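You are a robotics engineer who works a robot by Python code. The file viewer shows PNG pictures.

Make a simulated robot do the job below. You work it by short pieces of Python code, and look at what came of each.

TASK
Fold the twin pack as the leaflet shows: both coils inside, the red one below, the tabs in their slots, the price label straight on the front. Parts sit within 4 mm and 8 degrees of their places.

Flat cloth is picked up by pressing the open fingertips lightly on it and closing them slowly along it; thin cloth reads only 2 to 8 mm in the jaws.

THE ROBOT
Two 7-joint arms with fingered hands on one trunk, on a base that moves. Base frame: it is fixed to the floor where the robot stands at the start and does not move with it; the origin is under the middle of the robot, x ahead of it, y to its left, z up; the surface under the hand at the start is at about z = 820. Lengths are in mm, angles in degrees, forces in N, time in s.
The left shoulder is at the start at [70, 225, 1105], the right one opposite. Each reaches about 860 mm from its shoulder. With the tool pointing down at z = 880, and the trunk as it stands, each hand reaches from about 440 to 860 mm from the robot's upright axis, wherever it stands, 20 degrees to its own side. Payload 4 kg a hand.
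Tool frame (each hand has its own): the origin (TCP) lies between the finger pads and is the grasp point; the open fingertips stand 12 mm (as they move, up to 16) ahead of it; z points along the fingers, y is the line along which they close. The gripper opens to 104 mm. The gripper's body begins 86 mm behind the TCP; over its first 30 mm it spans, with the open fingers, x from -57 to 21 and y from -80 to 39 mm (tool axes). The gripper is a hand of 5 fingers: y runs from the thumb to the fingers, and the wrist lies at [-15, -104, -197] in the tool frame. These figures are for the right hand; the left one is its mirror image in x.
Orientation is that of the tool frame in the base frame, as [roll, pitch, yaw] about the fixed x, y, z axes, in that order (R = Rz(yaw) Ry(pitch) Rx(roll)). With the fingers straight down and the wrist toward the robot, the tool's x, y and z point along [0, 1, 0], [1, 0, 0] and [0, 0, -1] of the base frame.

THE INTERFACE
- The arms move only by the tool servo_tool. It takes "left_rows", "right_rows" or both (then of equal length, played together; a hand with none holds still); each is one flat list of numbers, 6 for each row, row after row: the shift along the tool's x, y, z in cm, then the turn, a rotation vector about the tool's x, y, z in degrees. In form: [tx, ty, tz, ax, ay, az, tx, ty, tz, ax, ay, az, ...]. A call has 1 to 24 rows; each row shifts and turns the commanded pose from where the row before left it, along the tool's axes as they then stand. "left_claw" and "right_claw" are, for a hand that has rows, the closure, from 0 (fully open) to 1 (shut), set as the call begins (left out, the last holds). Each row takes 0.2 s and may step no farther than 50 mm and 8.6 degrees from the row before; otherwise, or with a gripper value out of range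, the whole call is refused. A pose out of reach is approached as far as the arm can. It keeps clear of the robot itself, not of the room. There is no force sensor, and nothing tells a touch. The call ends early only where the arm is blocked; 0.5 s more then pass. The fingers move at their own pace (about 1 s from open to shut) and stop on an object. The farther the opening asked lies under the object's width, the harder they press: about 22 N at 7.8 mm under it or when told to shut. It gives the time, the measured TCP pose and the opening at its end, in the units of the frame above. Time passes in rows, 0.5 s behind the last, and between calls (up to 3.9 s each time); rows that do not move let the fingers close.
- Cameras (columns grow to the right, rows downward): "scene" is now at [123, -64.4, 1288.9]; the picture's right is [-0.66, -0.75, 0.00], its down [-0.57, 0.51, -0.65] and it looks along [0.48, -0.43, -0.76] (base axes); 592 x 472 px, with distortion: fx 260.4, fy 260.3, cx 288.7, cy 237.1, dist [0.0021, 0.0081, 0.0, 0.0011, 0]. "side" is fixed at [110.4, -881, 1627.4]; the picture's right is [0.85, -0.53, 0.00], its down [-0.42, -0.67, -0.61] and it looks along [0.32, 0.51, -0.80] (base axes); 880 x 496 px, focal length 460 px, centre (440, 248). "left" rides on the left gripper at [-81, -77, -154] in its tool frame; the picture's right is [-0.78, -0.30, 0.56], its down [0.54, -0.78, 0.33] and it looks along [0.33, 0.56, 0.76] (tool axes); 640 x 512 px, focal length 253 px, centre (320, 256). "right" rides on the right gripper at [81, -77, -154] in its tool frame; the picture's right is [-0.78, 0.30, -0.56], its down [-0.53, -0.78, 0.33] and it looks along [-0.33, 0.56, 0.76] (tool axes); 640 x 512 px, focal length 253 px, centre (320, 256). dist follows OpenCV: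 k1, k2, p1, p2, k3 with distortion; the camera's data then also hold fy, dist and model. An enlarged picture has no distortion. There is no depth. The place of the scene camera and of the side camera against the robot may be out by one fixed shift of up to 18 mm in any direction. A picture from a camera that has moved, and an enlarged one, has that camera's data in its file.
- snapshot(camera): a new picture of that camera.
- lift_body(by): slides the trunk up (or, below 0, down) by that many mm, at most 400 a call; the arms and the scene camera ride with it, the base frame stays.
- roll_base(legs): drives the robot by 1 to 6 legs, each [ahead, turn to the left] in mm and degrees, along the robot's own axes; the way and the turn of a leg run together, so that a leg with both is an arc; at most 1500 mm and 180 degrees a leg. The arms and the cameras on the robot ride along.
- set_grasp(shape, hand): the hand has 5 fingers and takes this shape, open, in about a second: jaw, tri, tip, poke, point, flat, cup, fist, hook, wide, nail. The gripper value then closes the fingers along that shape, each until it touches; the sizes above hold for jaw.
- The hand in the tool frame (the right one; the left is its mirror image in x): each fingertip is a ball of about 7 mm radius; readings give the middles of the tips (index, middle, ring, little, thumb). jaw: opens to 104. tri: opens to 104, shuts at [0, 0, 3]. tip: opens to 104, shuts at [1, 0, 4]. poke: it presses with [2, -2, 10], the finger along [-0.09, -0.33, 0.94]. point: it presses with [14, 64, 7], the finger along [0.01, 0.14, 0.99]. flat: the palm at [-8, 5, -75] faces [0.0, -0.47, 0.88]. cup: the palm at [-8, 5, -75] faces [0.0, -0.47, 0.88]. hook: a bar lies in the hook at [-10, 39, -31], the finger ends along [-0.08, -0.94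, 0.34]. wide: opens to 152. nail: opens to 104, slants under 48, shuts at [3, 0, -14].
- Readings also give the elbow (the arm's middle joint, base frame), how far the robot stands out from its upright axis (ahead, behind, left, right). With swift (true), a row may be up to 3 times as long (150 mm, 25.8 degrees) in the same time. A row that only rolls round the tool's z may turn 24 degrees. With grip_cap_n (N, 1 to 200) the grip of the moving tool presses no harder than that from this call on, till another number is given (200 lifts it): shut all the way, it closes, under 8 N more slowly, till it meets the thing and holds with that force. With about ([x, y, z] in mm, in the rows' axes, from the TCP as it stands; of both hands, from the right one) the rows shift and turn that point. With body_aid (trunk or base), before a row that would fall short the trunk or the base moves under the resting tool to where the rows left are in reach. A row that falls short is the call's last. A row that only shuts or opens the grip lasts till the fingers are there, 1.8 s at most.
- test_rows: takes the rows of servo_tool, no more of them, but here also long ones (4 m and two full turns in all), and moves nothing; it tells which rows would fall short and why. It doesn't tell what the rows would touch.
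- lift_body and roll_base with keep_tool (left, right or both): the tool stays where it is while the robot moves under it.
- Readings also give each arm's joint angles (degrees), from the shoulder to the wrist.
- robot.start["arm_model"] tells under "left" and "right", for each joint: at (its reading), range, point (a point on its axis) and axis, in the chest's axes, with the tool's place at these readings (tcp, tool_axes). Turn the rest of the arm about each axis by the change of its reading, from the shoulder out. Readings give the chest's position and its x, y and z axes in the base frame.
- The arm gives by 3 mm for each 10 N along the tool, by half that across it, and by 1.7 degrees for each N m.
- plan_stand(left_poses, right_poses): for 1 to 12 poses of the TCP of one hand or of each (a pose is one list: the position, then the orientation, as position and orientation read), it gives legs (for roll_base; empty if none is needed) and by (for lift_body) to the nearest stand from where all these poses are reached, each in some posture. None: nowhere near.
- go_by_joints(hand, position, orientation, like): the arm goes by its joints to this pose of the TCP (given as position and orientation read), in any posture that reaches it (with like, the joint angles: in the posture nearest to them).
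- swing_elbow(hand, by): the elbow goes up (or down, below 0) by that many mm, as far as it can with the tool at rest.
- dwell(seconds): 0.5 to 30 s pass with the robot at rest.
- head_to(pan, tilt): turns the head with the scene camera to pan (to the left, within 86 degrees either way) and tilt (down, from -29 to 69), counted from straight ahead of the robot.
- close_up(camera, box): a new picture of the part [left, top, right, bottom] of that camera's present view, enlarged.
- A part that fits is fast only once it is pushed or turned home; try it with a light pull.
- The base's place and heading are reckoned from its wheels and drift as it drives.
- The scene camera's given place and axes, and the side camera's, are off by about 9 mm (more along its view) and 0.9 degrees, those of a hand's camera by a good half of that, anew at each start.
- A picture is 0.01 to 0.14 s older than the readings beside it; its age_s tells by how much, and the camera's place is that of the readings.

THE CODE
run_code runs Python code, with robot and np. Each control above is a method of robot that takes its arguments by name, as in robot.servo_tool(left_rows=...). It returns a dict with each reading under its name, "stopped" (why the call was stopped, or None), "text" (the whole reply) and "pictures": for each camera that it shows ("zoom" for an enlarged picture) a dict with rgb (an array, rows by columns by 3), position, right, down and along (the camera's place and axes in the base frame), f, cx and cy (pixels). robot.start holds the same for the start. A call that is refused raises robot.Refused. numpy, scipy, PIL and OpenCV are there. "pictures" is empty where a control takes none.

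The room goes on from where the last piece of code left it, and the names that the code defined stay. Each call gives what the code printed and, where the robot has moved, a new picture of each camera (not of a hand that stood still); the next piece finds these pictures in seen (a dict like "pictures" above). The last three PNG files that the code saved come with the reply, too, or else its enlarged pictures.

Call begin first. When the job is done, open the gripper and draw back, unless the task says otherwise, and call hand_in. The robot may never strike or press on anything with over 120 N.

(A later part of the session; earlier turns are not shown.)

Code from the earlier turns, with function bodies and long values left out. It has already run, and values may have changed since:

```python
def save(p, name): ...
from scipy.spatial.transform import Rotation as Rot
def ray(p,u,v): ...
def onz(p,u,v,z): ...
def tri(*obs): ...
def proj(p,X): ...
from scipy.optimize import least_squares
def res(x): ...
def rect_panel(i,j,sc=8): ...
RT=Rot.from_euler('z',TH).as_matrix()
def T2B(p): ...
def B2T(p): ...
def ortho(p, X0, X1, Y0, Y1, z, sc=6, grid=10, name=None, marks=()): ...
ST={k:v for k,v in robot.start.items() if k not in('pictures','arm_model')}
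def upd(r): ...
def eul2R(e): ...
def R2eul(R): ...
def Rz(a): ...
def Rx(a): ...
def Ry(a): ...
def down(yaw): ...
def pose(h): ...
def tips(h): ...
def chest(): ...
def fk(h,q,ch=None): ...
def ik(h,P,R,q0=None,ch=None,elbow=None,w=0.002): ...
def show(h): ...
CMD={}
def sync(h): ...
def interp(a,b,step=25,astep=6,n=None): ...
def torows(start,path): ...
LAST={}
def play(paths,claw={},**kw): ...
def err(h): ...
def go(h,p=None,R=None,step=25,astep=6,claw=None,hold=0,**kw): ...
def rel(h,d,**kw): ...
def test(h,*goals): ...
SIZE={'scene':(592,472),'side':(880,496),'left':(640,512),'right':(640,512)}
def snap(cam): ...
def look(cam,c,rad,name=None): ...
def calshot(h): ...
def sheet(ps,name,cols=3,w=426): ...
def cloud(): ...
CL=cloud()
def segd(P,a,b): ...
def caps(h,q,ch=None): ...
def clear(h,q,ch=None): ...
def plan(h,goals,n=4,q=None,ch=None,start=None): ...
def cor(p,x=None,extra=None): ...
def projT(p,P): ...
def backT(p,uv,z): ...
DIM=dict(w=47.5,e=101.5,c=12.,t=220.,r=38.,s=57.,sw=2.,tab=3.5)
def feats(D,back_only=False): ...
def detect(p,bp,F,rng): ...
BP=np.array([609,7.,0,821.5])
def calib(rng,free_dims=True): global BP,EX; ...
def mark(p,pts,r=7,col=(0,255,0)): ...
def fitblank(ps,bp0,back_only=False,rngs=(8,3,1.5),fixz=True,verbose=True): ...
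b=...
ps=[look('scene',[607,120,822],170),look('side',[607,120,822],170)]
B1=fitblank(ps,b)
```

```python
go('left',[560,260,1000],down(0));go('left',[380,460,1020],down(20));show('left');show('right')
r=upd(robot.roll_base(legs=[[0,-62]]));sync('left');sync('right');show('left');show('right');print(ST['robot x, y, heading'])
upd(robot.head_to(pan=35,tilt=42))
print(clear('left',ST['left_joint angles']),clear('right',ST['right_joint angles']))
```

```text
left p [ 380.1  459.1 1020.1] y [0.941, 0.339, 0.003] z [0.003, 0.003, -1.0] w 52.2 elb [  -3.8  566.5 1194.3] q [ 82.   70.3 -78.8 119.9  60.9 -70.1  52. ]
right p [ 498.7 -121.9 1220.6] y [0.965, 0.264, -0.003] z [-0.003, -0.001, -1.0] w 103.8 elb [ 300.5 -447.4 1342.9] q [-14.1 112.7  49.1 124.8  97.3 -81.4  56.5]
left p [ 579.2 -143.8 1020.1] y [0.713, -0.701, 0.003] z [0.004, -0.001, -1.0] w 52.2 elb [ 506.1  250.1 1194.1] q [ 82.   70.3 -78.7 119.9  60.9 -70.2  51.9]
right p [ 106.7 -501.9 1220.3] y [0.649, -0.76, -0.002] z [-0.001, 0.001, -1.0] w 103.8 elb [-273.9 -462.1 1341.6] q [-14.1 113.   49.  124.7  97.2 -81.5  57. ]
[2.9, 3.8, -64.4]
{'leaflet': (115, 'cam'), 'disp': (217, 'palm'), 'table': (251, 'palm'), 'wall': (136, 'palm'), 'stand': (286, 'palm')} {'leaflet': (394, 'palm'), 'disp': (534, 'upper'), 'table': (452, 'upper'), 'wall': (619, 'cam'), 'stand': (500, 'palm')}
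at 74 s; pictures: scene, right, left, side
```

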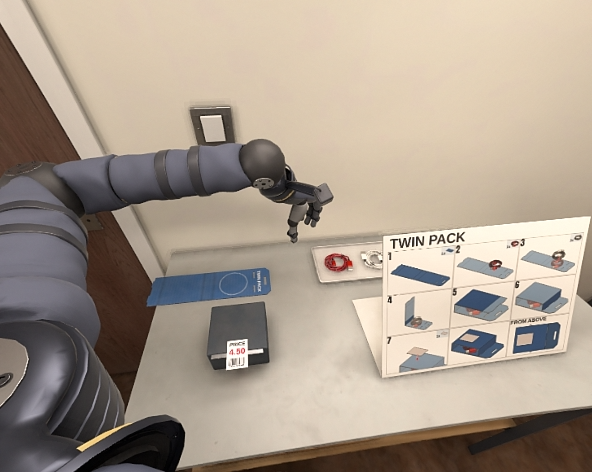

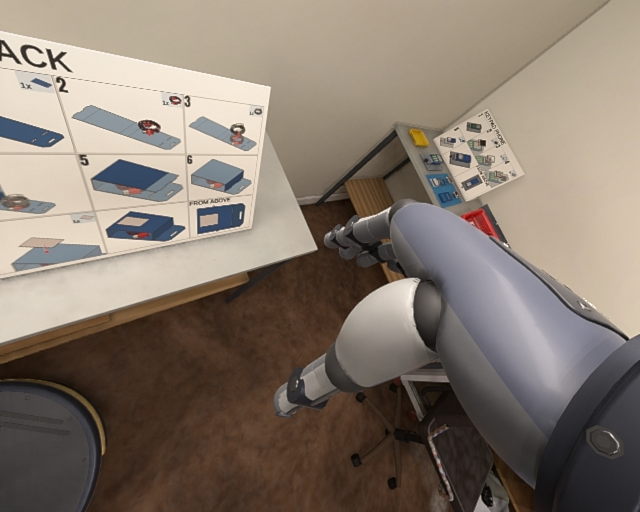

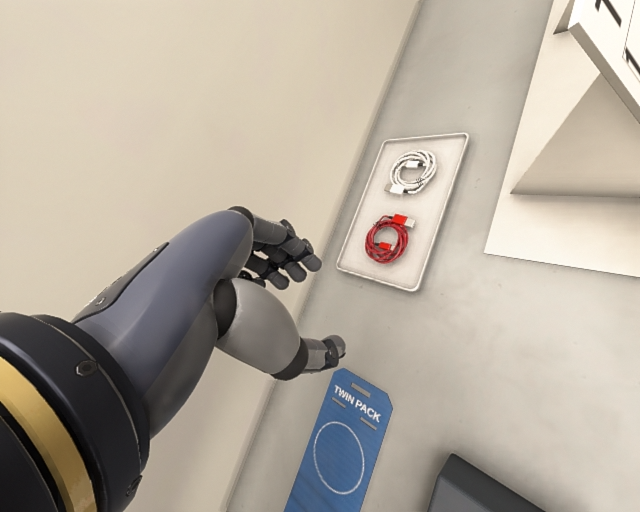

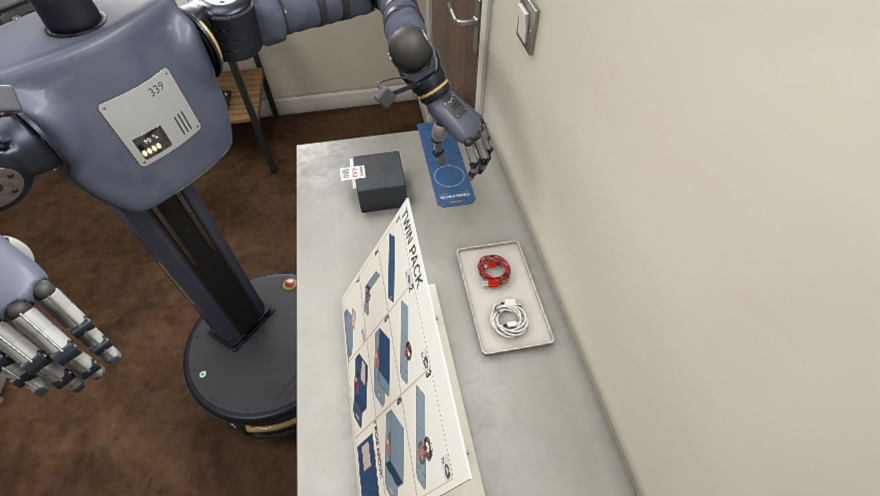

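```python
ODO=[np.eye(3),np.zeros(3)]   # true base = R*odo + t
def O2T(p): return RT.T@(ODO[0]@np.array(p,float)+ODO[1])
def T2O(p): return ODO[0].T@(RT@np.array(p,float)-ODO[1])
def pose(h): return O2T(ST[h+'_position']), RT.T@ODO[0]@eul2R(ST[h+'_orientation'])
def chest(): return O2T(ST['chest position']), RT.T@ODO[0]@np.array(ST['chest axes']).T
def show(h):
    p,R=pose(h);print(h,'p',p,'y',np.round(R[:,1],3).tolist(),'z',np.round(R[:,2],3).tolist(),'w',ST[h+'_gripper_width'],'elb',O2T(ST[h+'_elbow']),'q',np.array(ST[h+'_joint angles']))
def fixp(p,cam):
    p=dict(p);p['cam']=cam
    if cam!='side':
        p['position']=ODO[0]@p['position']+ODO[1]
        for k in('right','down','along'): p[k]=ODO[0]@p[k]
    if cam in('left','right'): p['tool']=pose(cam)
    return p
def snap(cam): return fixp(robot.snapshot(camera=cam)['pictures'][cam],cam)
def look(cam,c,rad,name=None):
    s=cor(snap(cam));W,H=SIZE[cam]
    X=T2B(c);uv=proj(s,X);d=X-s['position']
    dz=d@s['along'];hh=max(s['f']*rad/dz*np.linalg.norm(d)/dz,H/13);hh=min(hh,H/2);hw=hh*W/H
    u=np.clip(uv[0],hw,W-hw);v=np.clip(uv[1],hh,H-hh)
    p=fixp(robot.close_up(camera=cam,box=[float(u-hw),float(v-hh),float(u+hw),float(v+hh)])['pictures']['zoom'],cam)
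    if name: save(p,name)
    return p
def reodo(seenbp,truebp):
    # make the blank pose seen by the robot coincide with the true one
    dR=Rz(truebp[2]-seenbp[2]);dt=T2B([truebp[0],truebp[1],0])-dR@T2B([seenbp[0],seenbp[1],0])
    old={h:(T2O(CMD[h][0]),ODO[0].T@RT@CMD[h][1]) for h in CMD}
    ODO[0],ODO[1]=dR@ODO[0],dR@ODO[1]+dt
    for h in CMD: CMD[h]=(O2T(old[h][0]),RT.T@ODO[0]@old[h][1])
    print('odo yaw',round(R2eul(ODO[0])[2],2),'t',ODO[1])
ps=[look('scene',[607,120,822],170),look('left',[607,40,822],100),look('side',[607,40,822],100)]
bs=[fitblank([p],B1,rngs=(25,12,6,3,1.5)) for p in ps]
sheet([ortho(cor(p),540,680,-80,290,821.7,sc=3) for p in ps],'s.png',1,1110)
```

```text
blank [609.44, 38.55, -1.02, 821.72] n [230] rms 0.43
blank [608.25, 39.6, -1.01, 821.72] n [170] rms 0.36
blank [607.22, 47.78, -0.25, 821.72] n [198] rms 0.28
at 74 s; pictures: s.png
```

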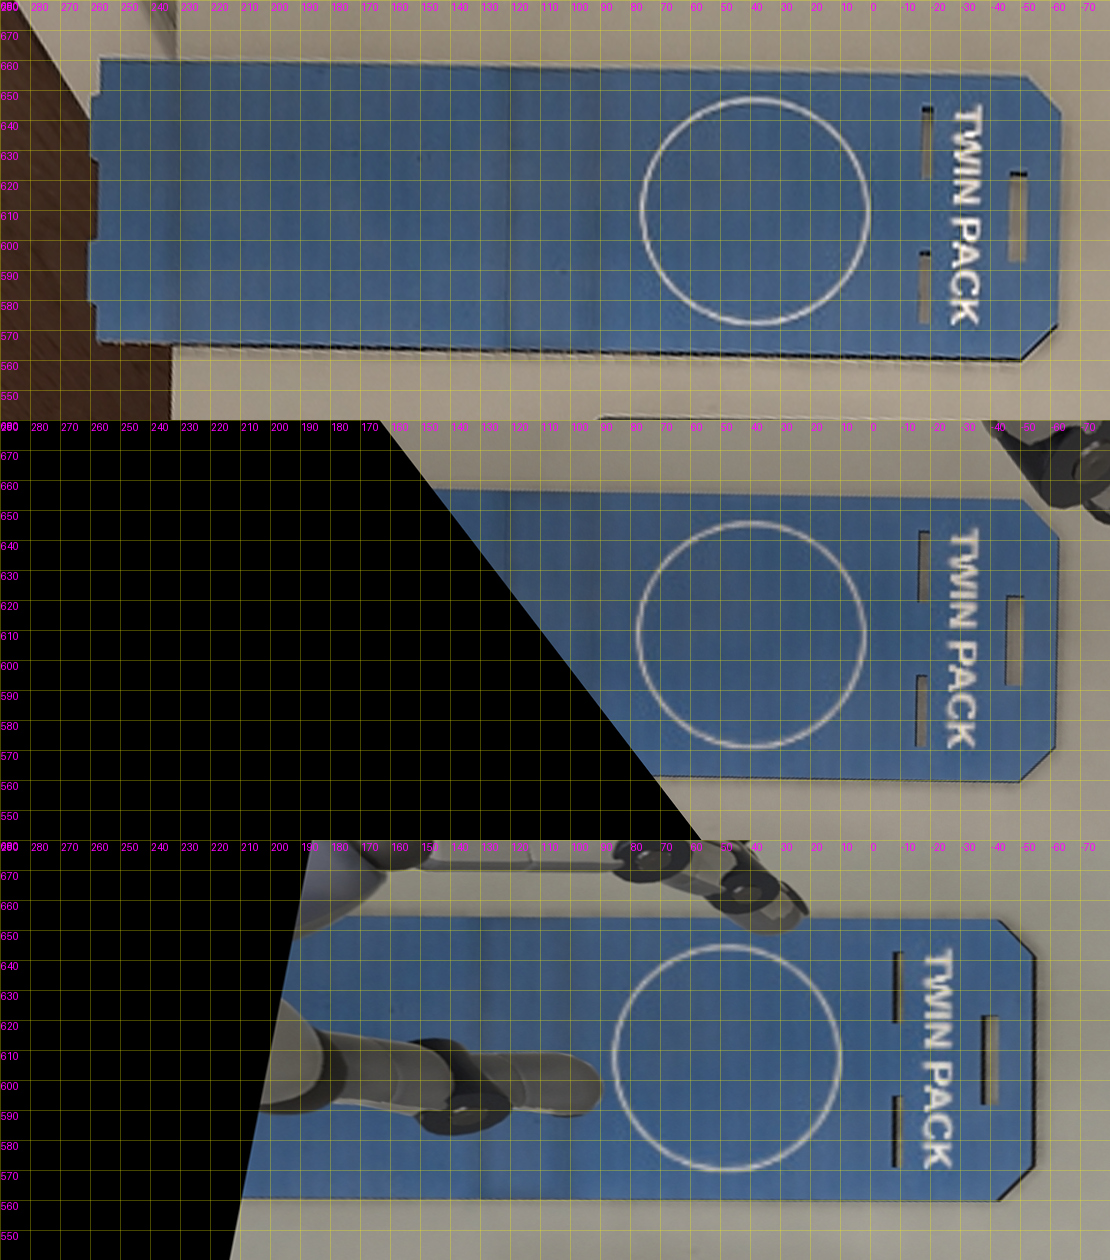

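```python
B1=np.array([607.2,47.8,-0.25,821.72])
reodo([608.6,39.3,-1.01],B1)
robot.set_grasp(shape='tri',hand='left')
go('left',[630,-215,930],down(-40),claw=0);print(np.array(ST['left_fingertips']),ST['left_gripper_width'],clear('left',ST['left_joint angles']))
pr=look('left',[640,-258,830],55);pw=look('left',[638,-384,830],55)
sr=look('side',[640,-258,830],55);sw=look('side',[638,-384,830],55);cr=look('scene',[640,-258,830],55)
sheet([pr,pw,sr,sw],'s.png',2,640)
look('right',[350,-610,870],70,'o1.png');
```

```text
odo yaw 0.76 t [-0.6  0.7  0. ]
[[ -9.2  58.7   3. ]
 [  8.   58.8   3.4]
 [ 25.3  -6.8 -55. ]
 [ 36.7  -8.3 -61.6]
 [  0.3 -58.3   2.1]] 96.8 {'leaflet': (30, 'cam'), 'disp': (190, 'wrist'), 'table': (162, 'palm'), 'wall': (85, 'palm'), 'stand': (203, 'palm')}
at 80 s; pictures: scene, left, side, s.png, o1.png
```

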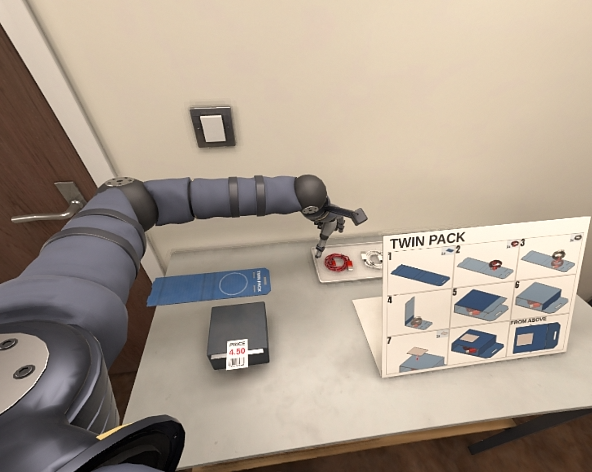

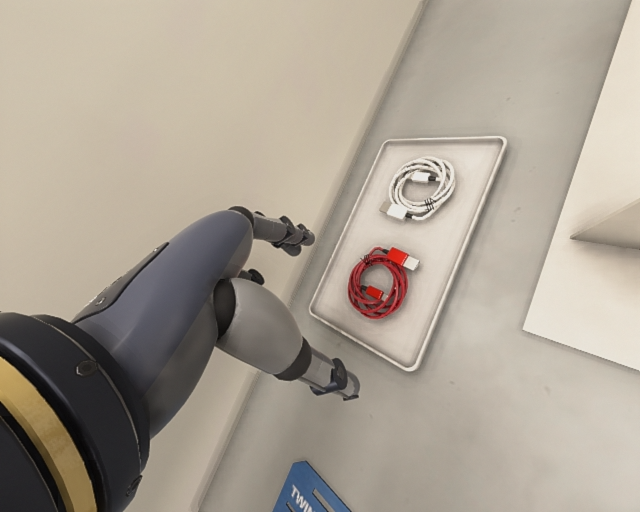

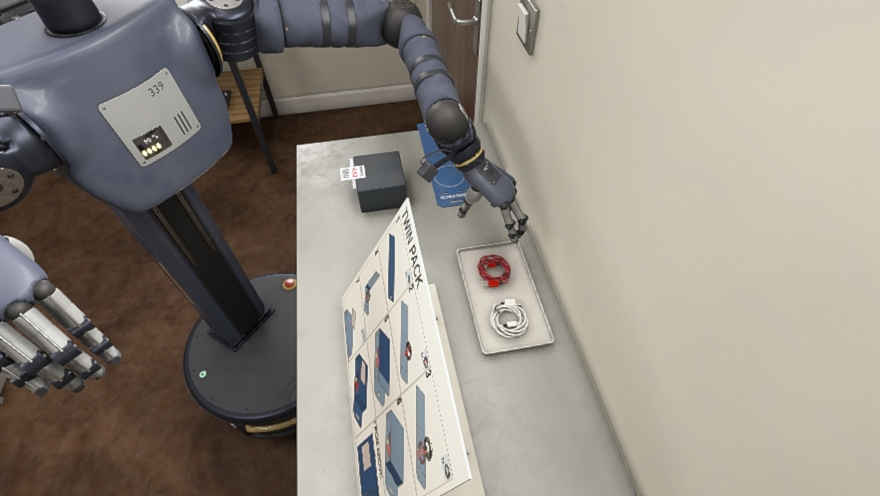

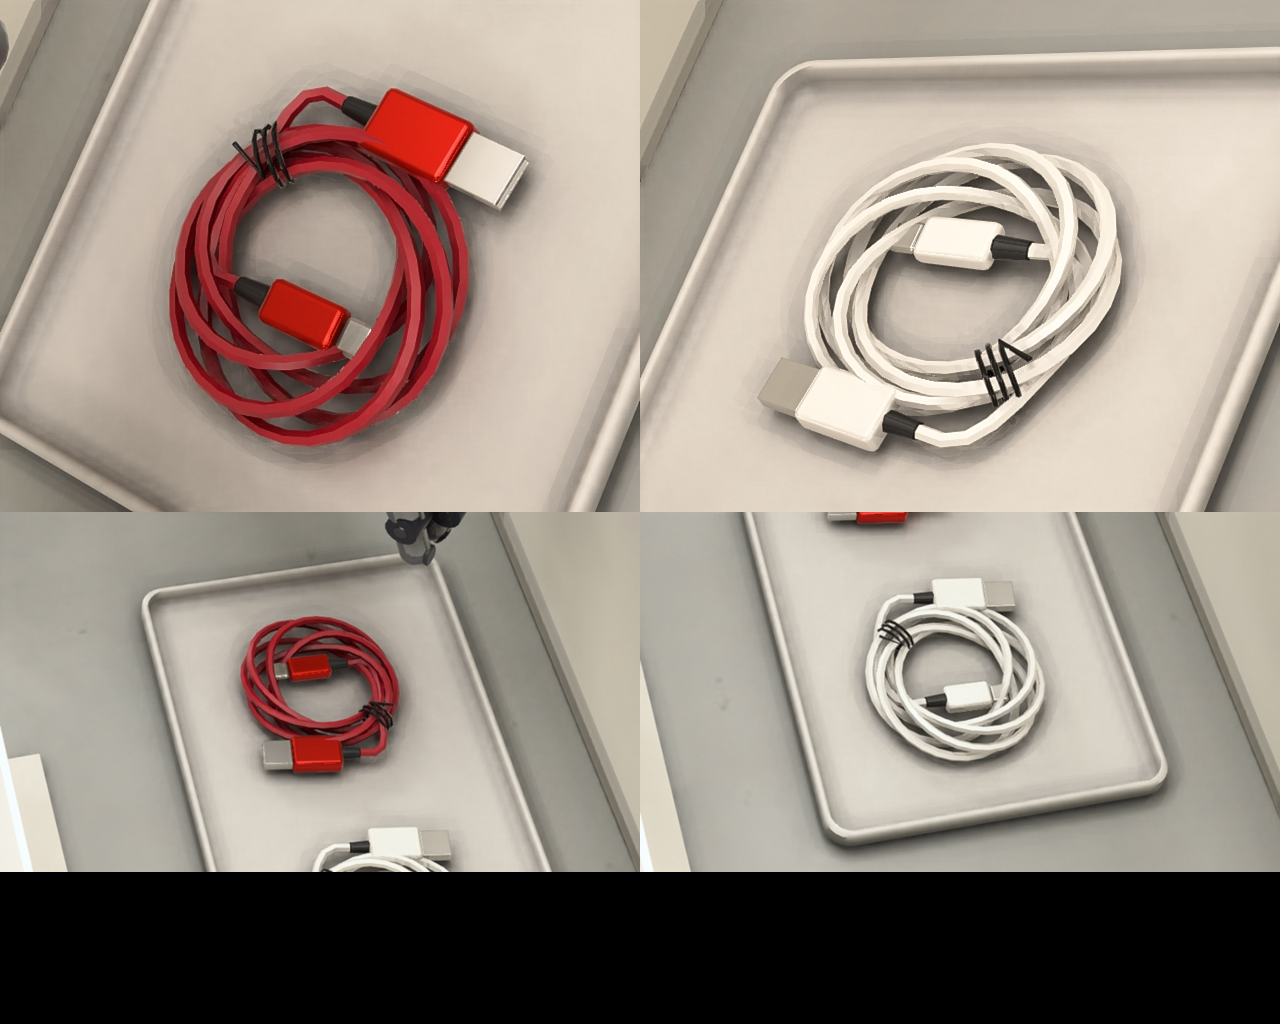

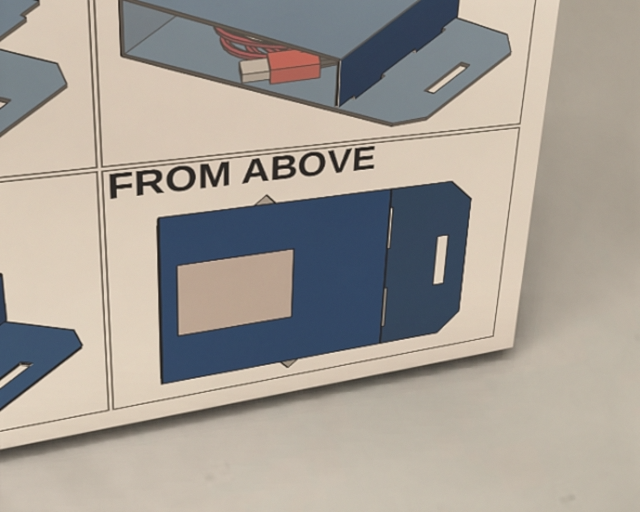

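```python
def triT(*obs):
    X,e=tri(*[(cor(p),u,v) for p,u,v in obs]);return B2T(X),e
k=880/640
print('red plug outer tip',triT((pr,526,155),(sr,263*k,(764-512)*k)))
print('red plug inner tip',triT((pr,499,205),(sr,262*k,(741-512)*k)))
print('white outer tip',triT((pw,758-640,396),(sw,(1013-640)*k,(582-512)*k)))
print('white inner tip',triT((pw,780-640,358),(sw,(1015-640)*k,(606-512)*k)))
sheet([ortho(cor(p),595,690,y-50,y+50,830,sc=6) for p,y in((pr,-260),(sr,-260),(pw,-380),(sw,-380))],'s.png',2,600)
```

```text
red plug outer tip (array([ 605.1, -291.7,  833.2]), array([0., 0.]))
red plug inner tip (array([ 607.1, -280.1,  832.9]), array([0.6, 0.6]))
white outer tip (array([ 673.4, -339.5,  832.7]), array([0.5, 0.5]))
white inner tip (array([ 671.3, -350.6,  832.7]), array([0., 0.]))
at 80 s; pictures: s.png
```

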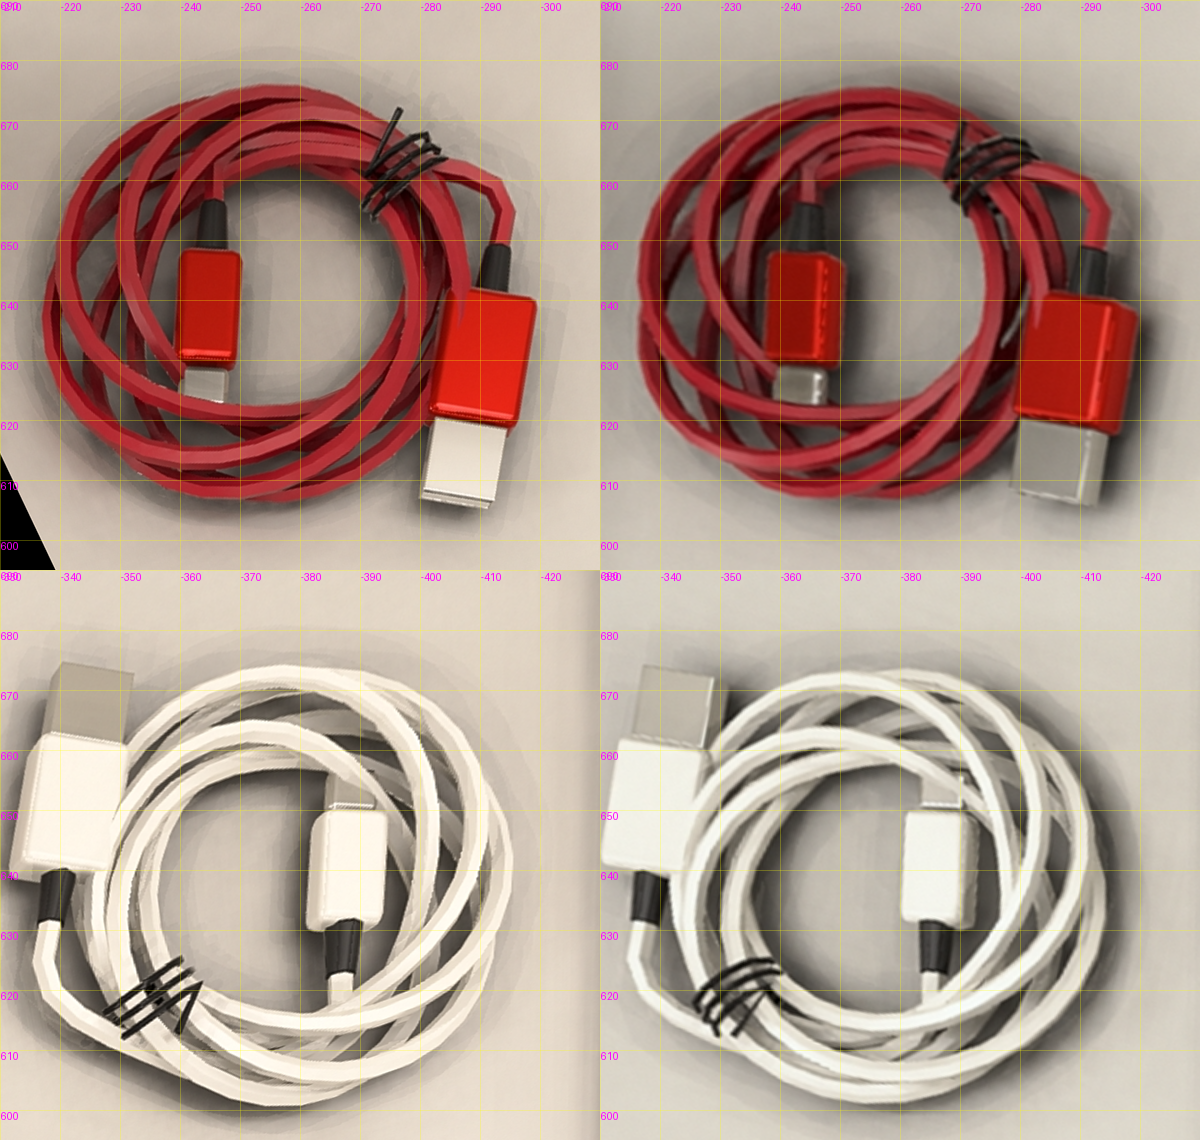

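```python
pt=look('left',[640,-310,828],140);st_=look('side',[640,-310,828],140)
sheet([ortho(cor(p),565,715,-460,-170,828,sc=4) for p in(pt,st_)],'s.png',1,1160)
RC=np.array([641.3,-252.7]);WC=np.array([637.6,-379.0])
go('left',[630,-215,880],down(-30));print(clear('left',ST['left_joint angles']))
go('left',[*RC,862],down(-24),claw=0.18,hold=2);show('left');print(tips('left'),clear('left',ST['left_joint angles']))
```

```text
{'leaflet': (30, 'cam'), 'disp': (153, 'fore'), 'table': (111, 'palm'), 'wall': (90, 'palm'), 'stand': (162, 'palm')}
left p [ 638.7 -254.   862.9] y [0.913, -0.409, -0.002] z [-0.002, -0.001, -1.0] w 84.2 elb [ 519.8  108.5 1113.9] q [ 68.8  41.7 -83.9  86.8  39.1 -67.2  73.9]
[[ 680.2 -282.2  858.8]
 [ 687.4 -267.7  859.1]
 [ 643.  -228.   917.9]
 [ 646.3 -217.   924.5]
 [ 593.3 -233.6  860.4]] {'leaflet': (37, 'cam'), 'disp': (145, 'fore'), 'table': (94, 'palm'), 'wall': (80, 'palm'), 'stand': (146, 'palm')}
at 85 s; pictures: scene, left, side, s.png
```

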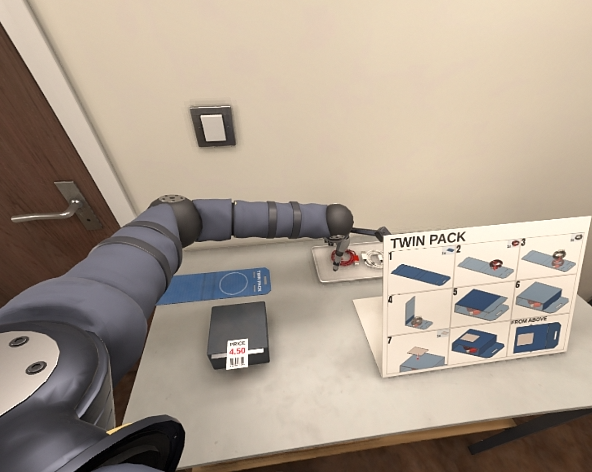

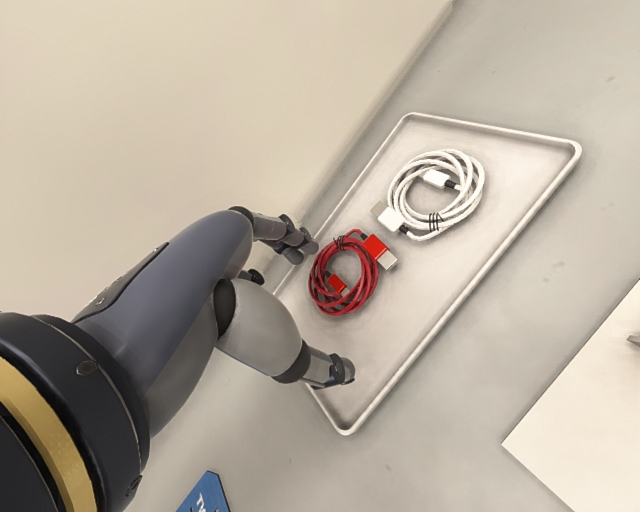

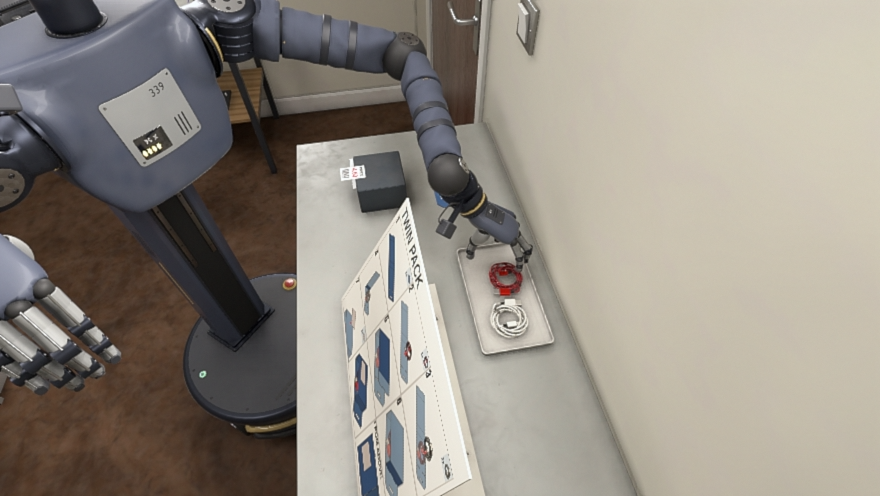

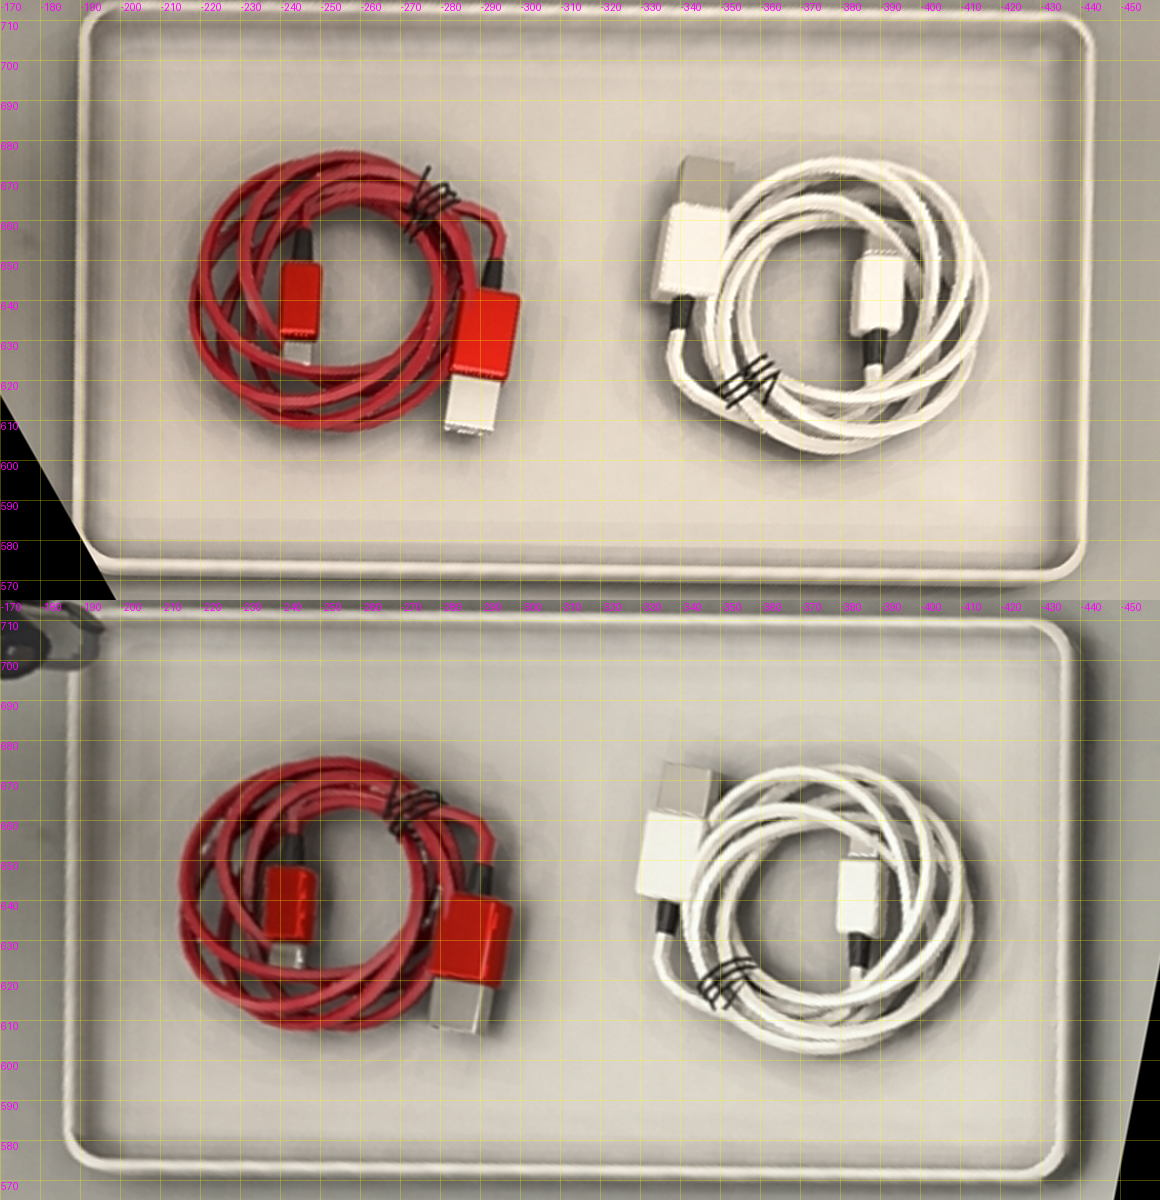

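```python
print(LAST['r']['text'])
pr2=look('left',[655,-280,835],70);sr2=look('side',[655,-280,835],70);cr2=look('scene',[655,-280,835],70)
sheet([mark(x,tips('left')) for x in(pr2,sr2,cr2)]+[ortho(cor(sr2),600,715,-350,-210,830,sc=4.5)],'s.png',2,640)
```

```text
t: 85.3
left_position: [498.0, -475.1, 862.9]
left_orientation: [-179.9, 0.1, 43.9]
left_gripper_width: 84.2
left_shape: tri
left_fingertips: [[-8.8, 49.4, 4.0], [7.4, 50.0, 3.7], [25.3, -6.8, -55.0], [36.7, -8.3, -61.6], [0.0, -49.8, 2.6]]
left_joint angles: [68.8, 41.7, -83.9, 86.8, 39.1, -67.2, 73.9]
left_elbow: [523.3, -94.5, 1113.9]
right_position: [-81.9, -506.3, 1221.2]
right_orientation: [-179.9, 0.0, 19.3]
right_gripper_width: 103.8
right_shape: jaw
right_fingertips: [[6.5, 58.3, 2.6], [-10.5, 59.2, 4.1], [-27.9, 59.0, -0.9], [-43.9, 57.0, -18.8], [-0.1, -58.8, 2.0]]
right_joint angles: [-14.0, 113.1, 49.1, 124.6, 97.4, -81.6, 56.9]
right_elbow: [-421.1, -332.0, 1344.0]
left joints allow a turn about the tool's z of: [120.0, -100.0]
trunk travel left (down, up): [-702.0, 238.0]
robot x, y, heading: [2.9, 3.8, -64.3]
stands out: [714.0, 270.0, 501.0, 599.0]
chest position: [-0.7, 0.6, 1206.4]
chest axes: [[0.4333, -0.9013, 0.0003], [0.9013, 0.4333, -0.0005], [0.0003, 0.0005, 1.0]]
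head pan, tilt: [35.0, 42.0]
at 85 s; pictures: s.png
```

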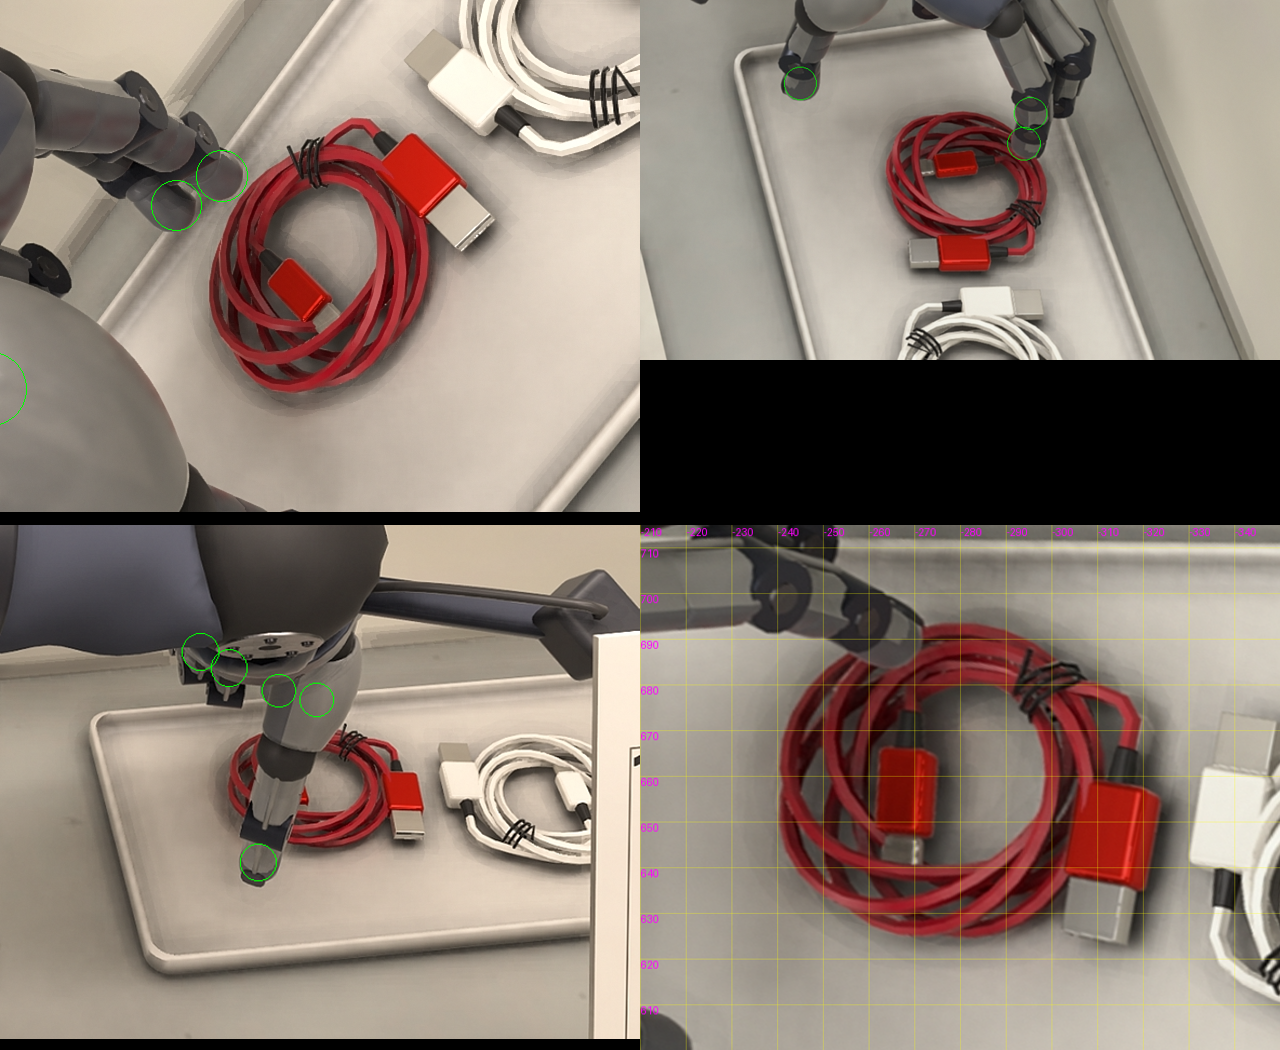

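```python
RC=np.array([659.1,-276.5])
rel('left',[0,0,10],step=5)
go('left',[*RC,870],down(-43),claw=0.22,step=8,astep=4,hold=2);show('left');print(tips('left'),clear('left',ST['left_joint angles']))
pr2=look('left',[655,-280,835],60);sr2=look('side',[655,-280,835],70)
mk=[(t[0],t[1],7) for t in tips('left')[[0,1,4]]]+[(*RC,35),tuple(RC)]
sheet([ortho(cor(p),595,720,-345,-215,830,sc=5,marks=mk) for p in(pr2,sr2)],'s.png',2,650)
```

```text
left p [ 656.7 -278.4  871.5] y [0.73, -0.684, 0.002] z [0.0, -0.002, -1.0] w 82.3 elb [ 520.7  103.5 1123.4] q [ 71.2  41.4 -84.6  79.1  50.1 -52.6  48.8]
[[ 686.  -316.6  866.9]
 [ 697.3 -304.6  867.3]
 [ 669.  -255.2  926.4]
 [ 675.6 -245.6  931.5]
 [ 620.5 -244.4  869.1]] {'leaflet': (49, 'cam'), 'disp': (161, 'fore'), 'table': (103, 'palm'), 'wall': (55, 'palm'), 'stand': (167, 'palm')}
at 88 s; pictures: scene, left, side, s.png
```

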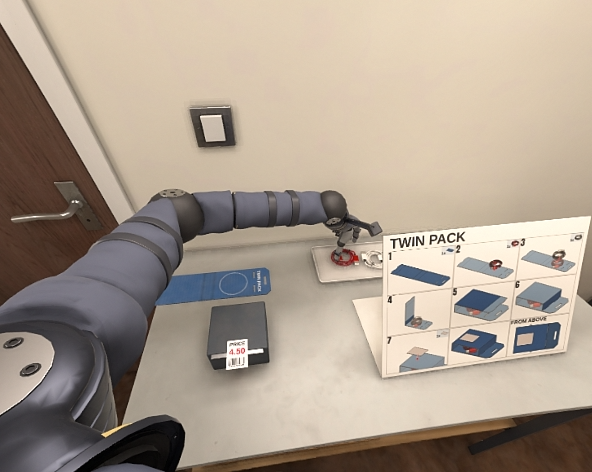

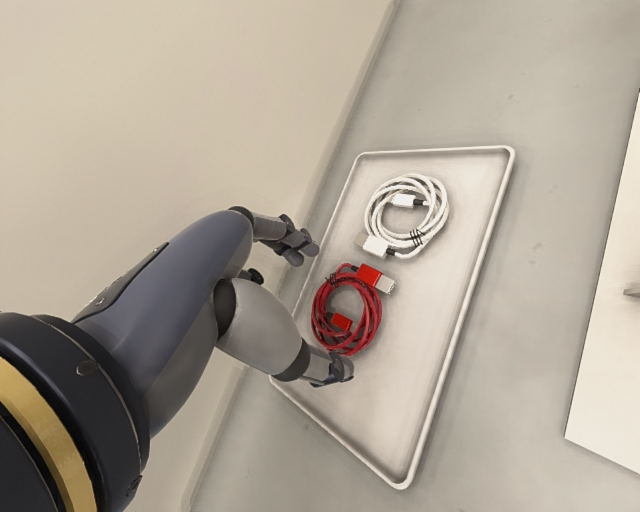

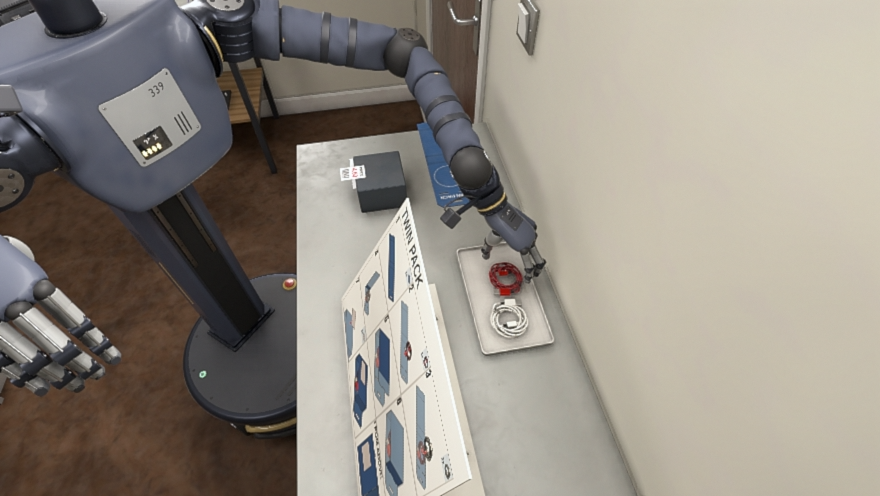

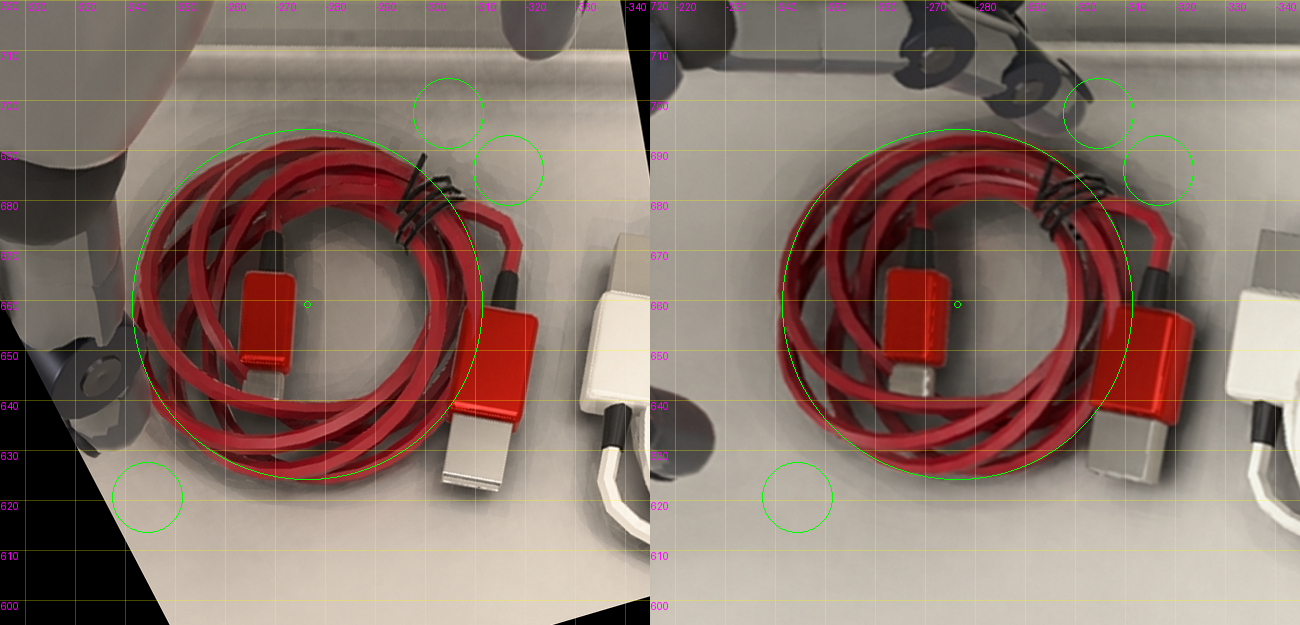

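```python
def trim(h,k=0.7):
    e,a=err(h);CMD[h]=(CMD[h][0]+k*e,Rot.from_rotvec(np.radians(a*k)).as_matrix()@CMD[h][1])
trim('left',0.85)
RC=np.array([658.8,-276.6])
go('left',[*RC,850],down(-42),step=5);print(err('left'));trim('left',.4)
for z in (843,839,837,836,835):
    go('left',[*RC,z],step=2);e=err('left')[0];print(z,e)
    if e[2]>1.8: break
pr3=look('left',[655,-280,835],60);sr3=look('side',[655,-280,835],70)
sheet([pr3,sr3],'s.png',2,650)
```

```text
(array([-0.6, -0.2, -2.6]), array([ 0.1,  0. , -0. ]))
843 [ 1.4  0.1 -1.1]
839 [1.8 1.9 1.3]
837 [ 1.8  2.7 -0.6]
836 [1.8 2.6 0.4]
835 [1.6 3.4 2.2]
at 93 s; pictures: scene, left, side, s.png
```

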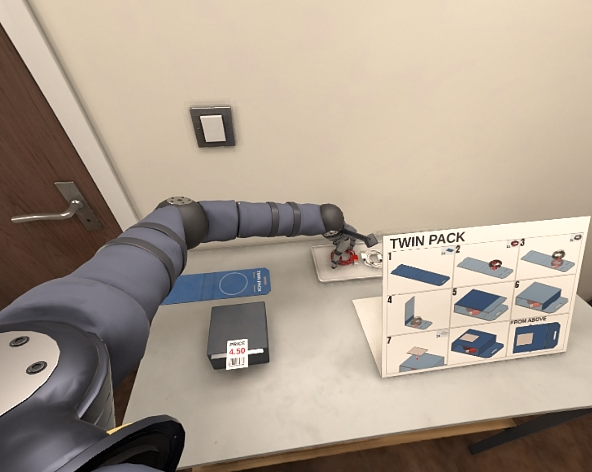

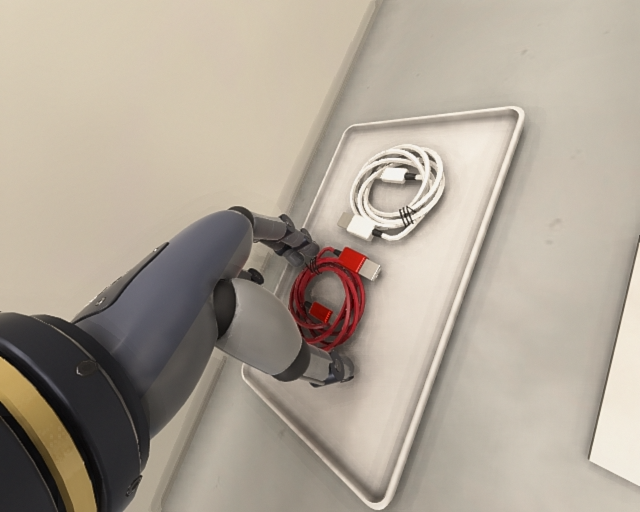

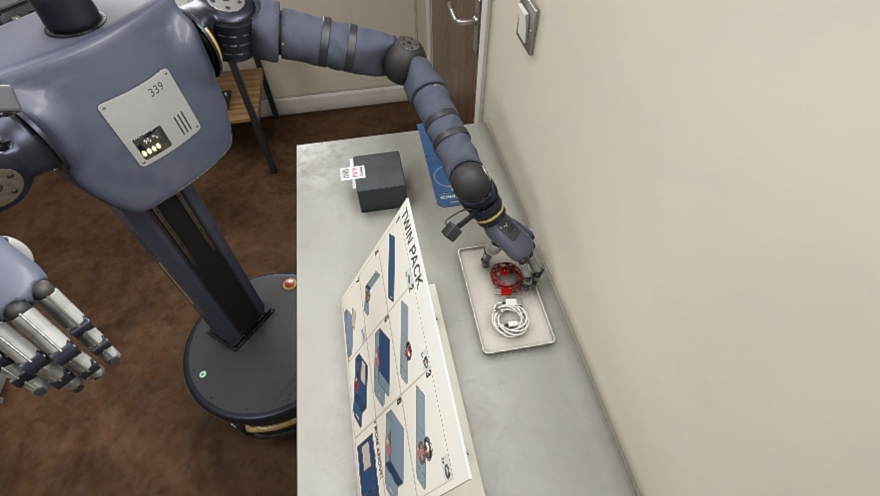

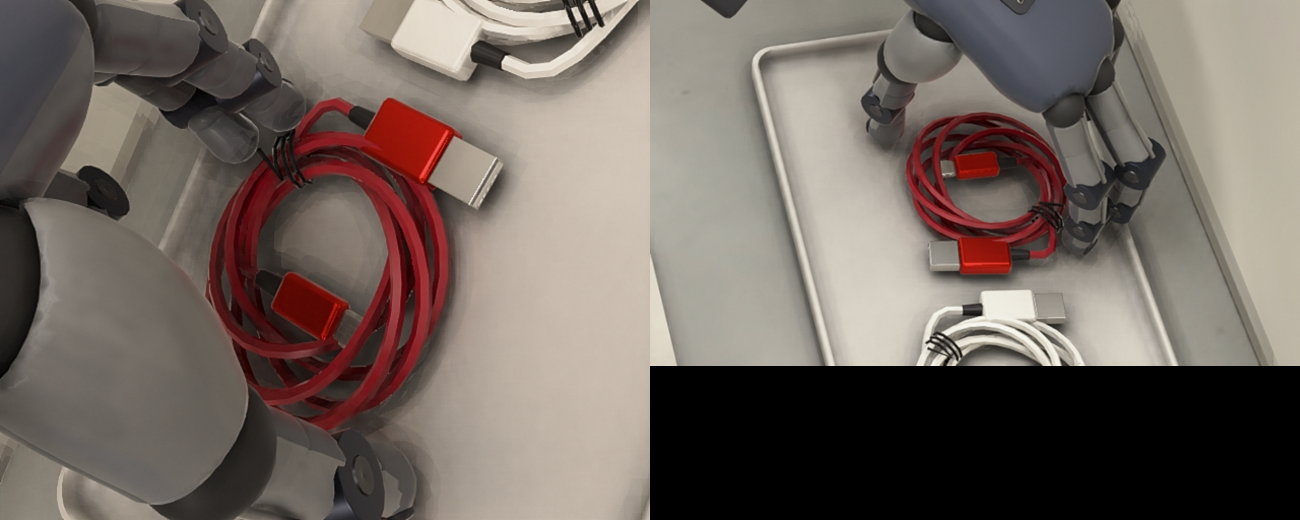

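```python
rel('left',[-1.5,-2,1.2]);print(pose('left')[0])
go('left',claw=0.6,hold=6,grip_cap_n=8);print(ST['left_gripper_width'],np.array(ST['left_fingertips']),pose('left')[0])
Gz=pose('left')[0][2]
pg=look('left',[659,-276,830],50);sg=look('side',[659,-276,830],70)
sheet([ortho(cor(p),600,720,-345,-215,830,sc=5,marks=[(*RC,35),tuple(pose('left')[0][:2])]) for p in(pg,sg)],'s.png',2,650)
rel('left',[0,0,20],step=4);print(ST['left_gripper_width'])
look('left',pose('left')[0]+[0,0,-6],50,'o1.png');
```

```text
[ 659.9 -276.   836.4]
65.7 [[ -9.2  40.4   3.6]
 [  8.9  40.    3.2]
 [ 25.3  -5.7 -64.6]
 [ 35.4  -6.5 -69.3]
 [  0.3 -41.8   3. ]] [ 659.8 -276.3  836.5]
65.7
at 97 s; pictures: scene, left, side, s.png, o1.png
```

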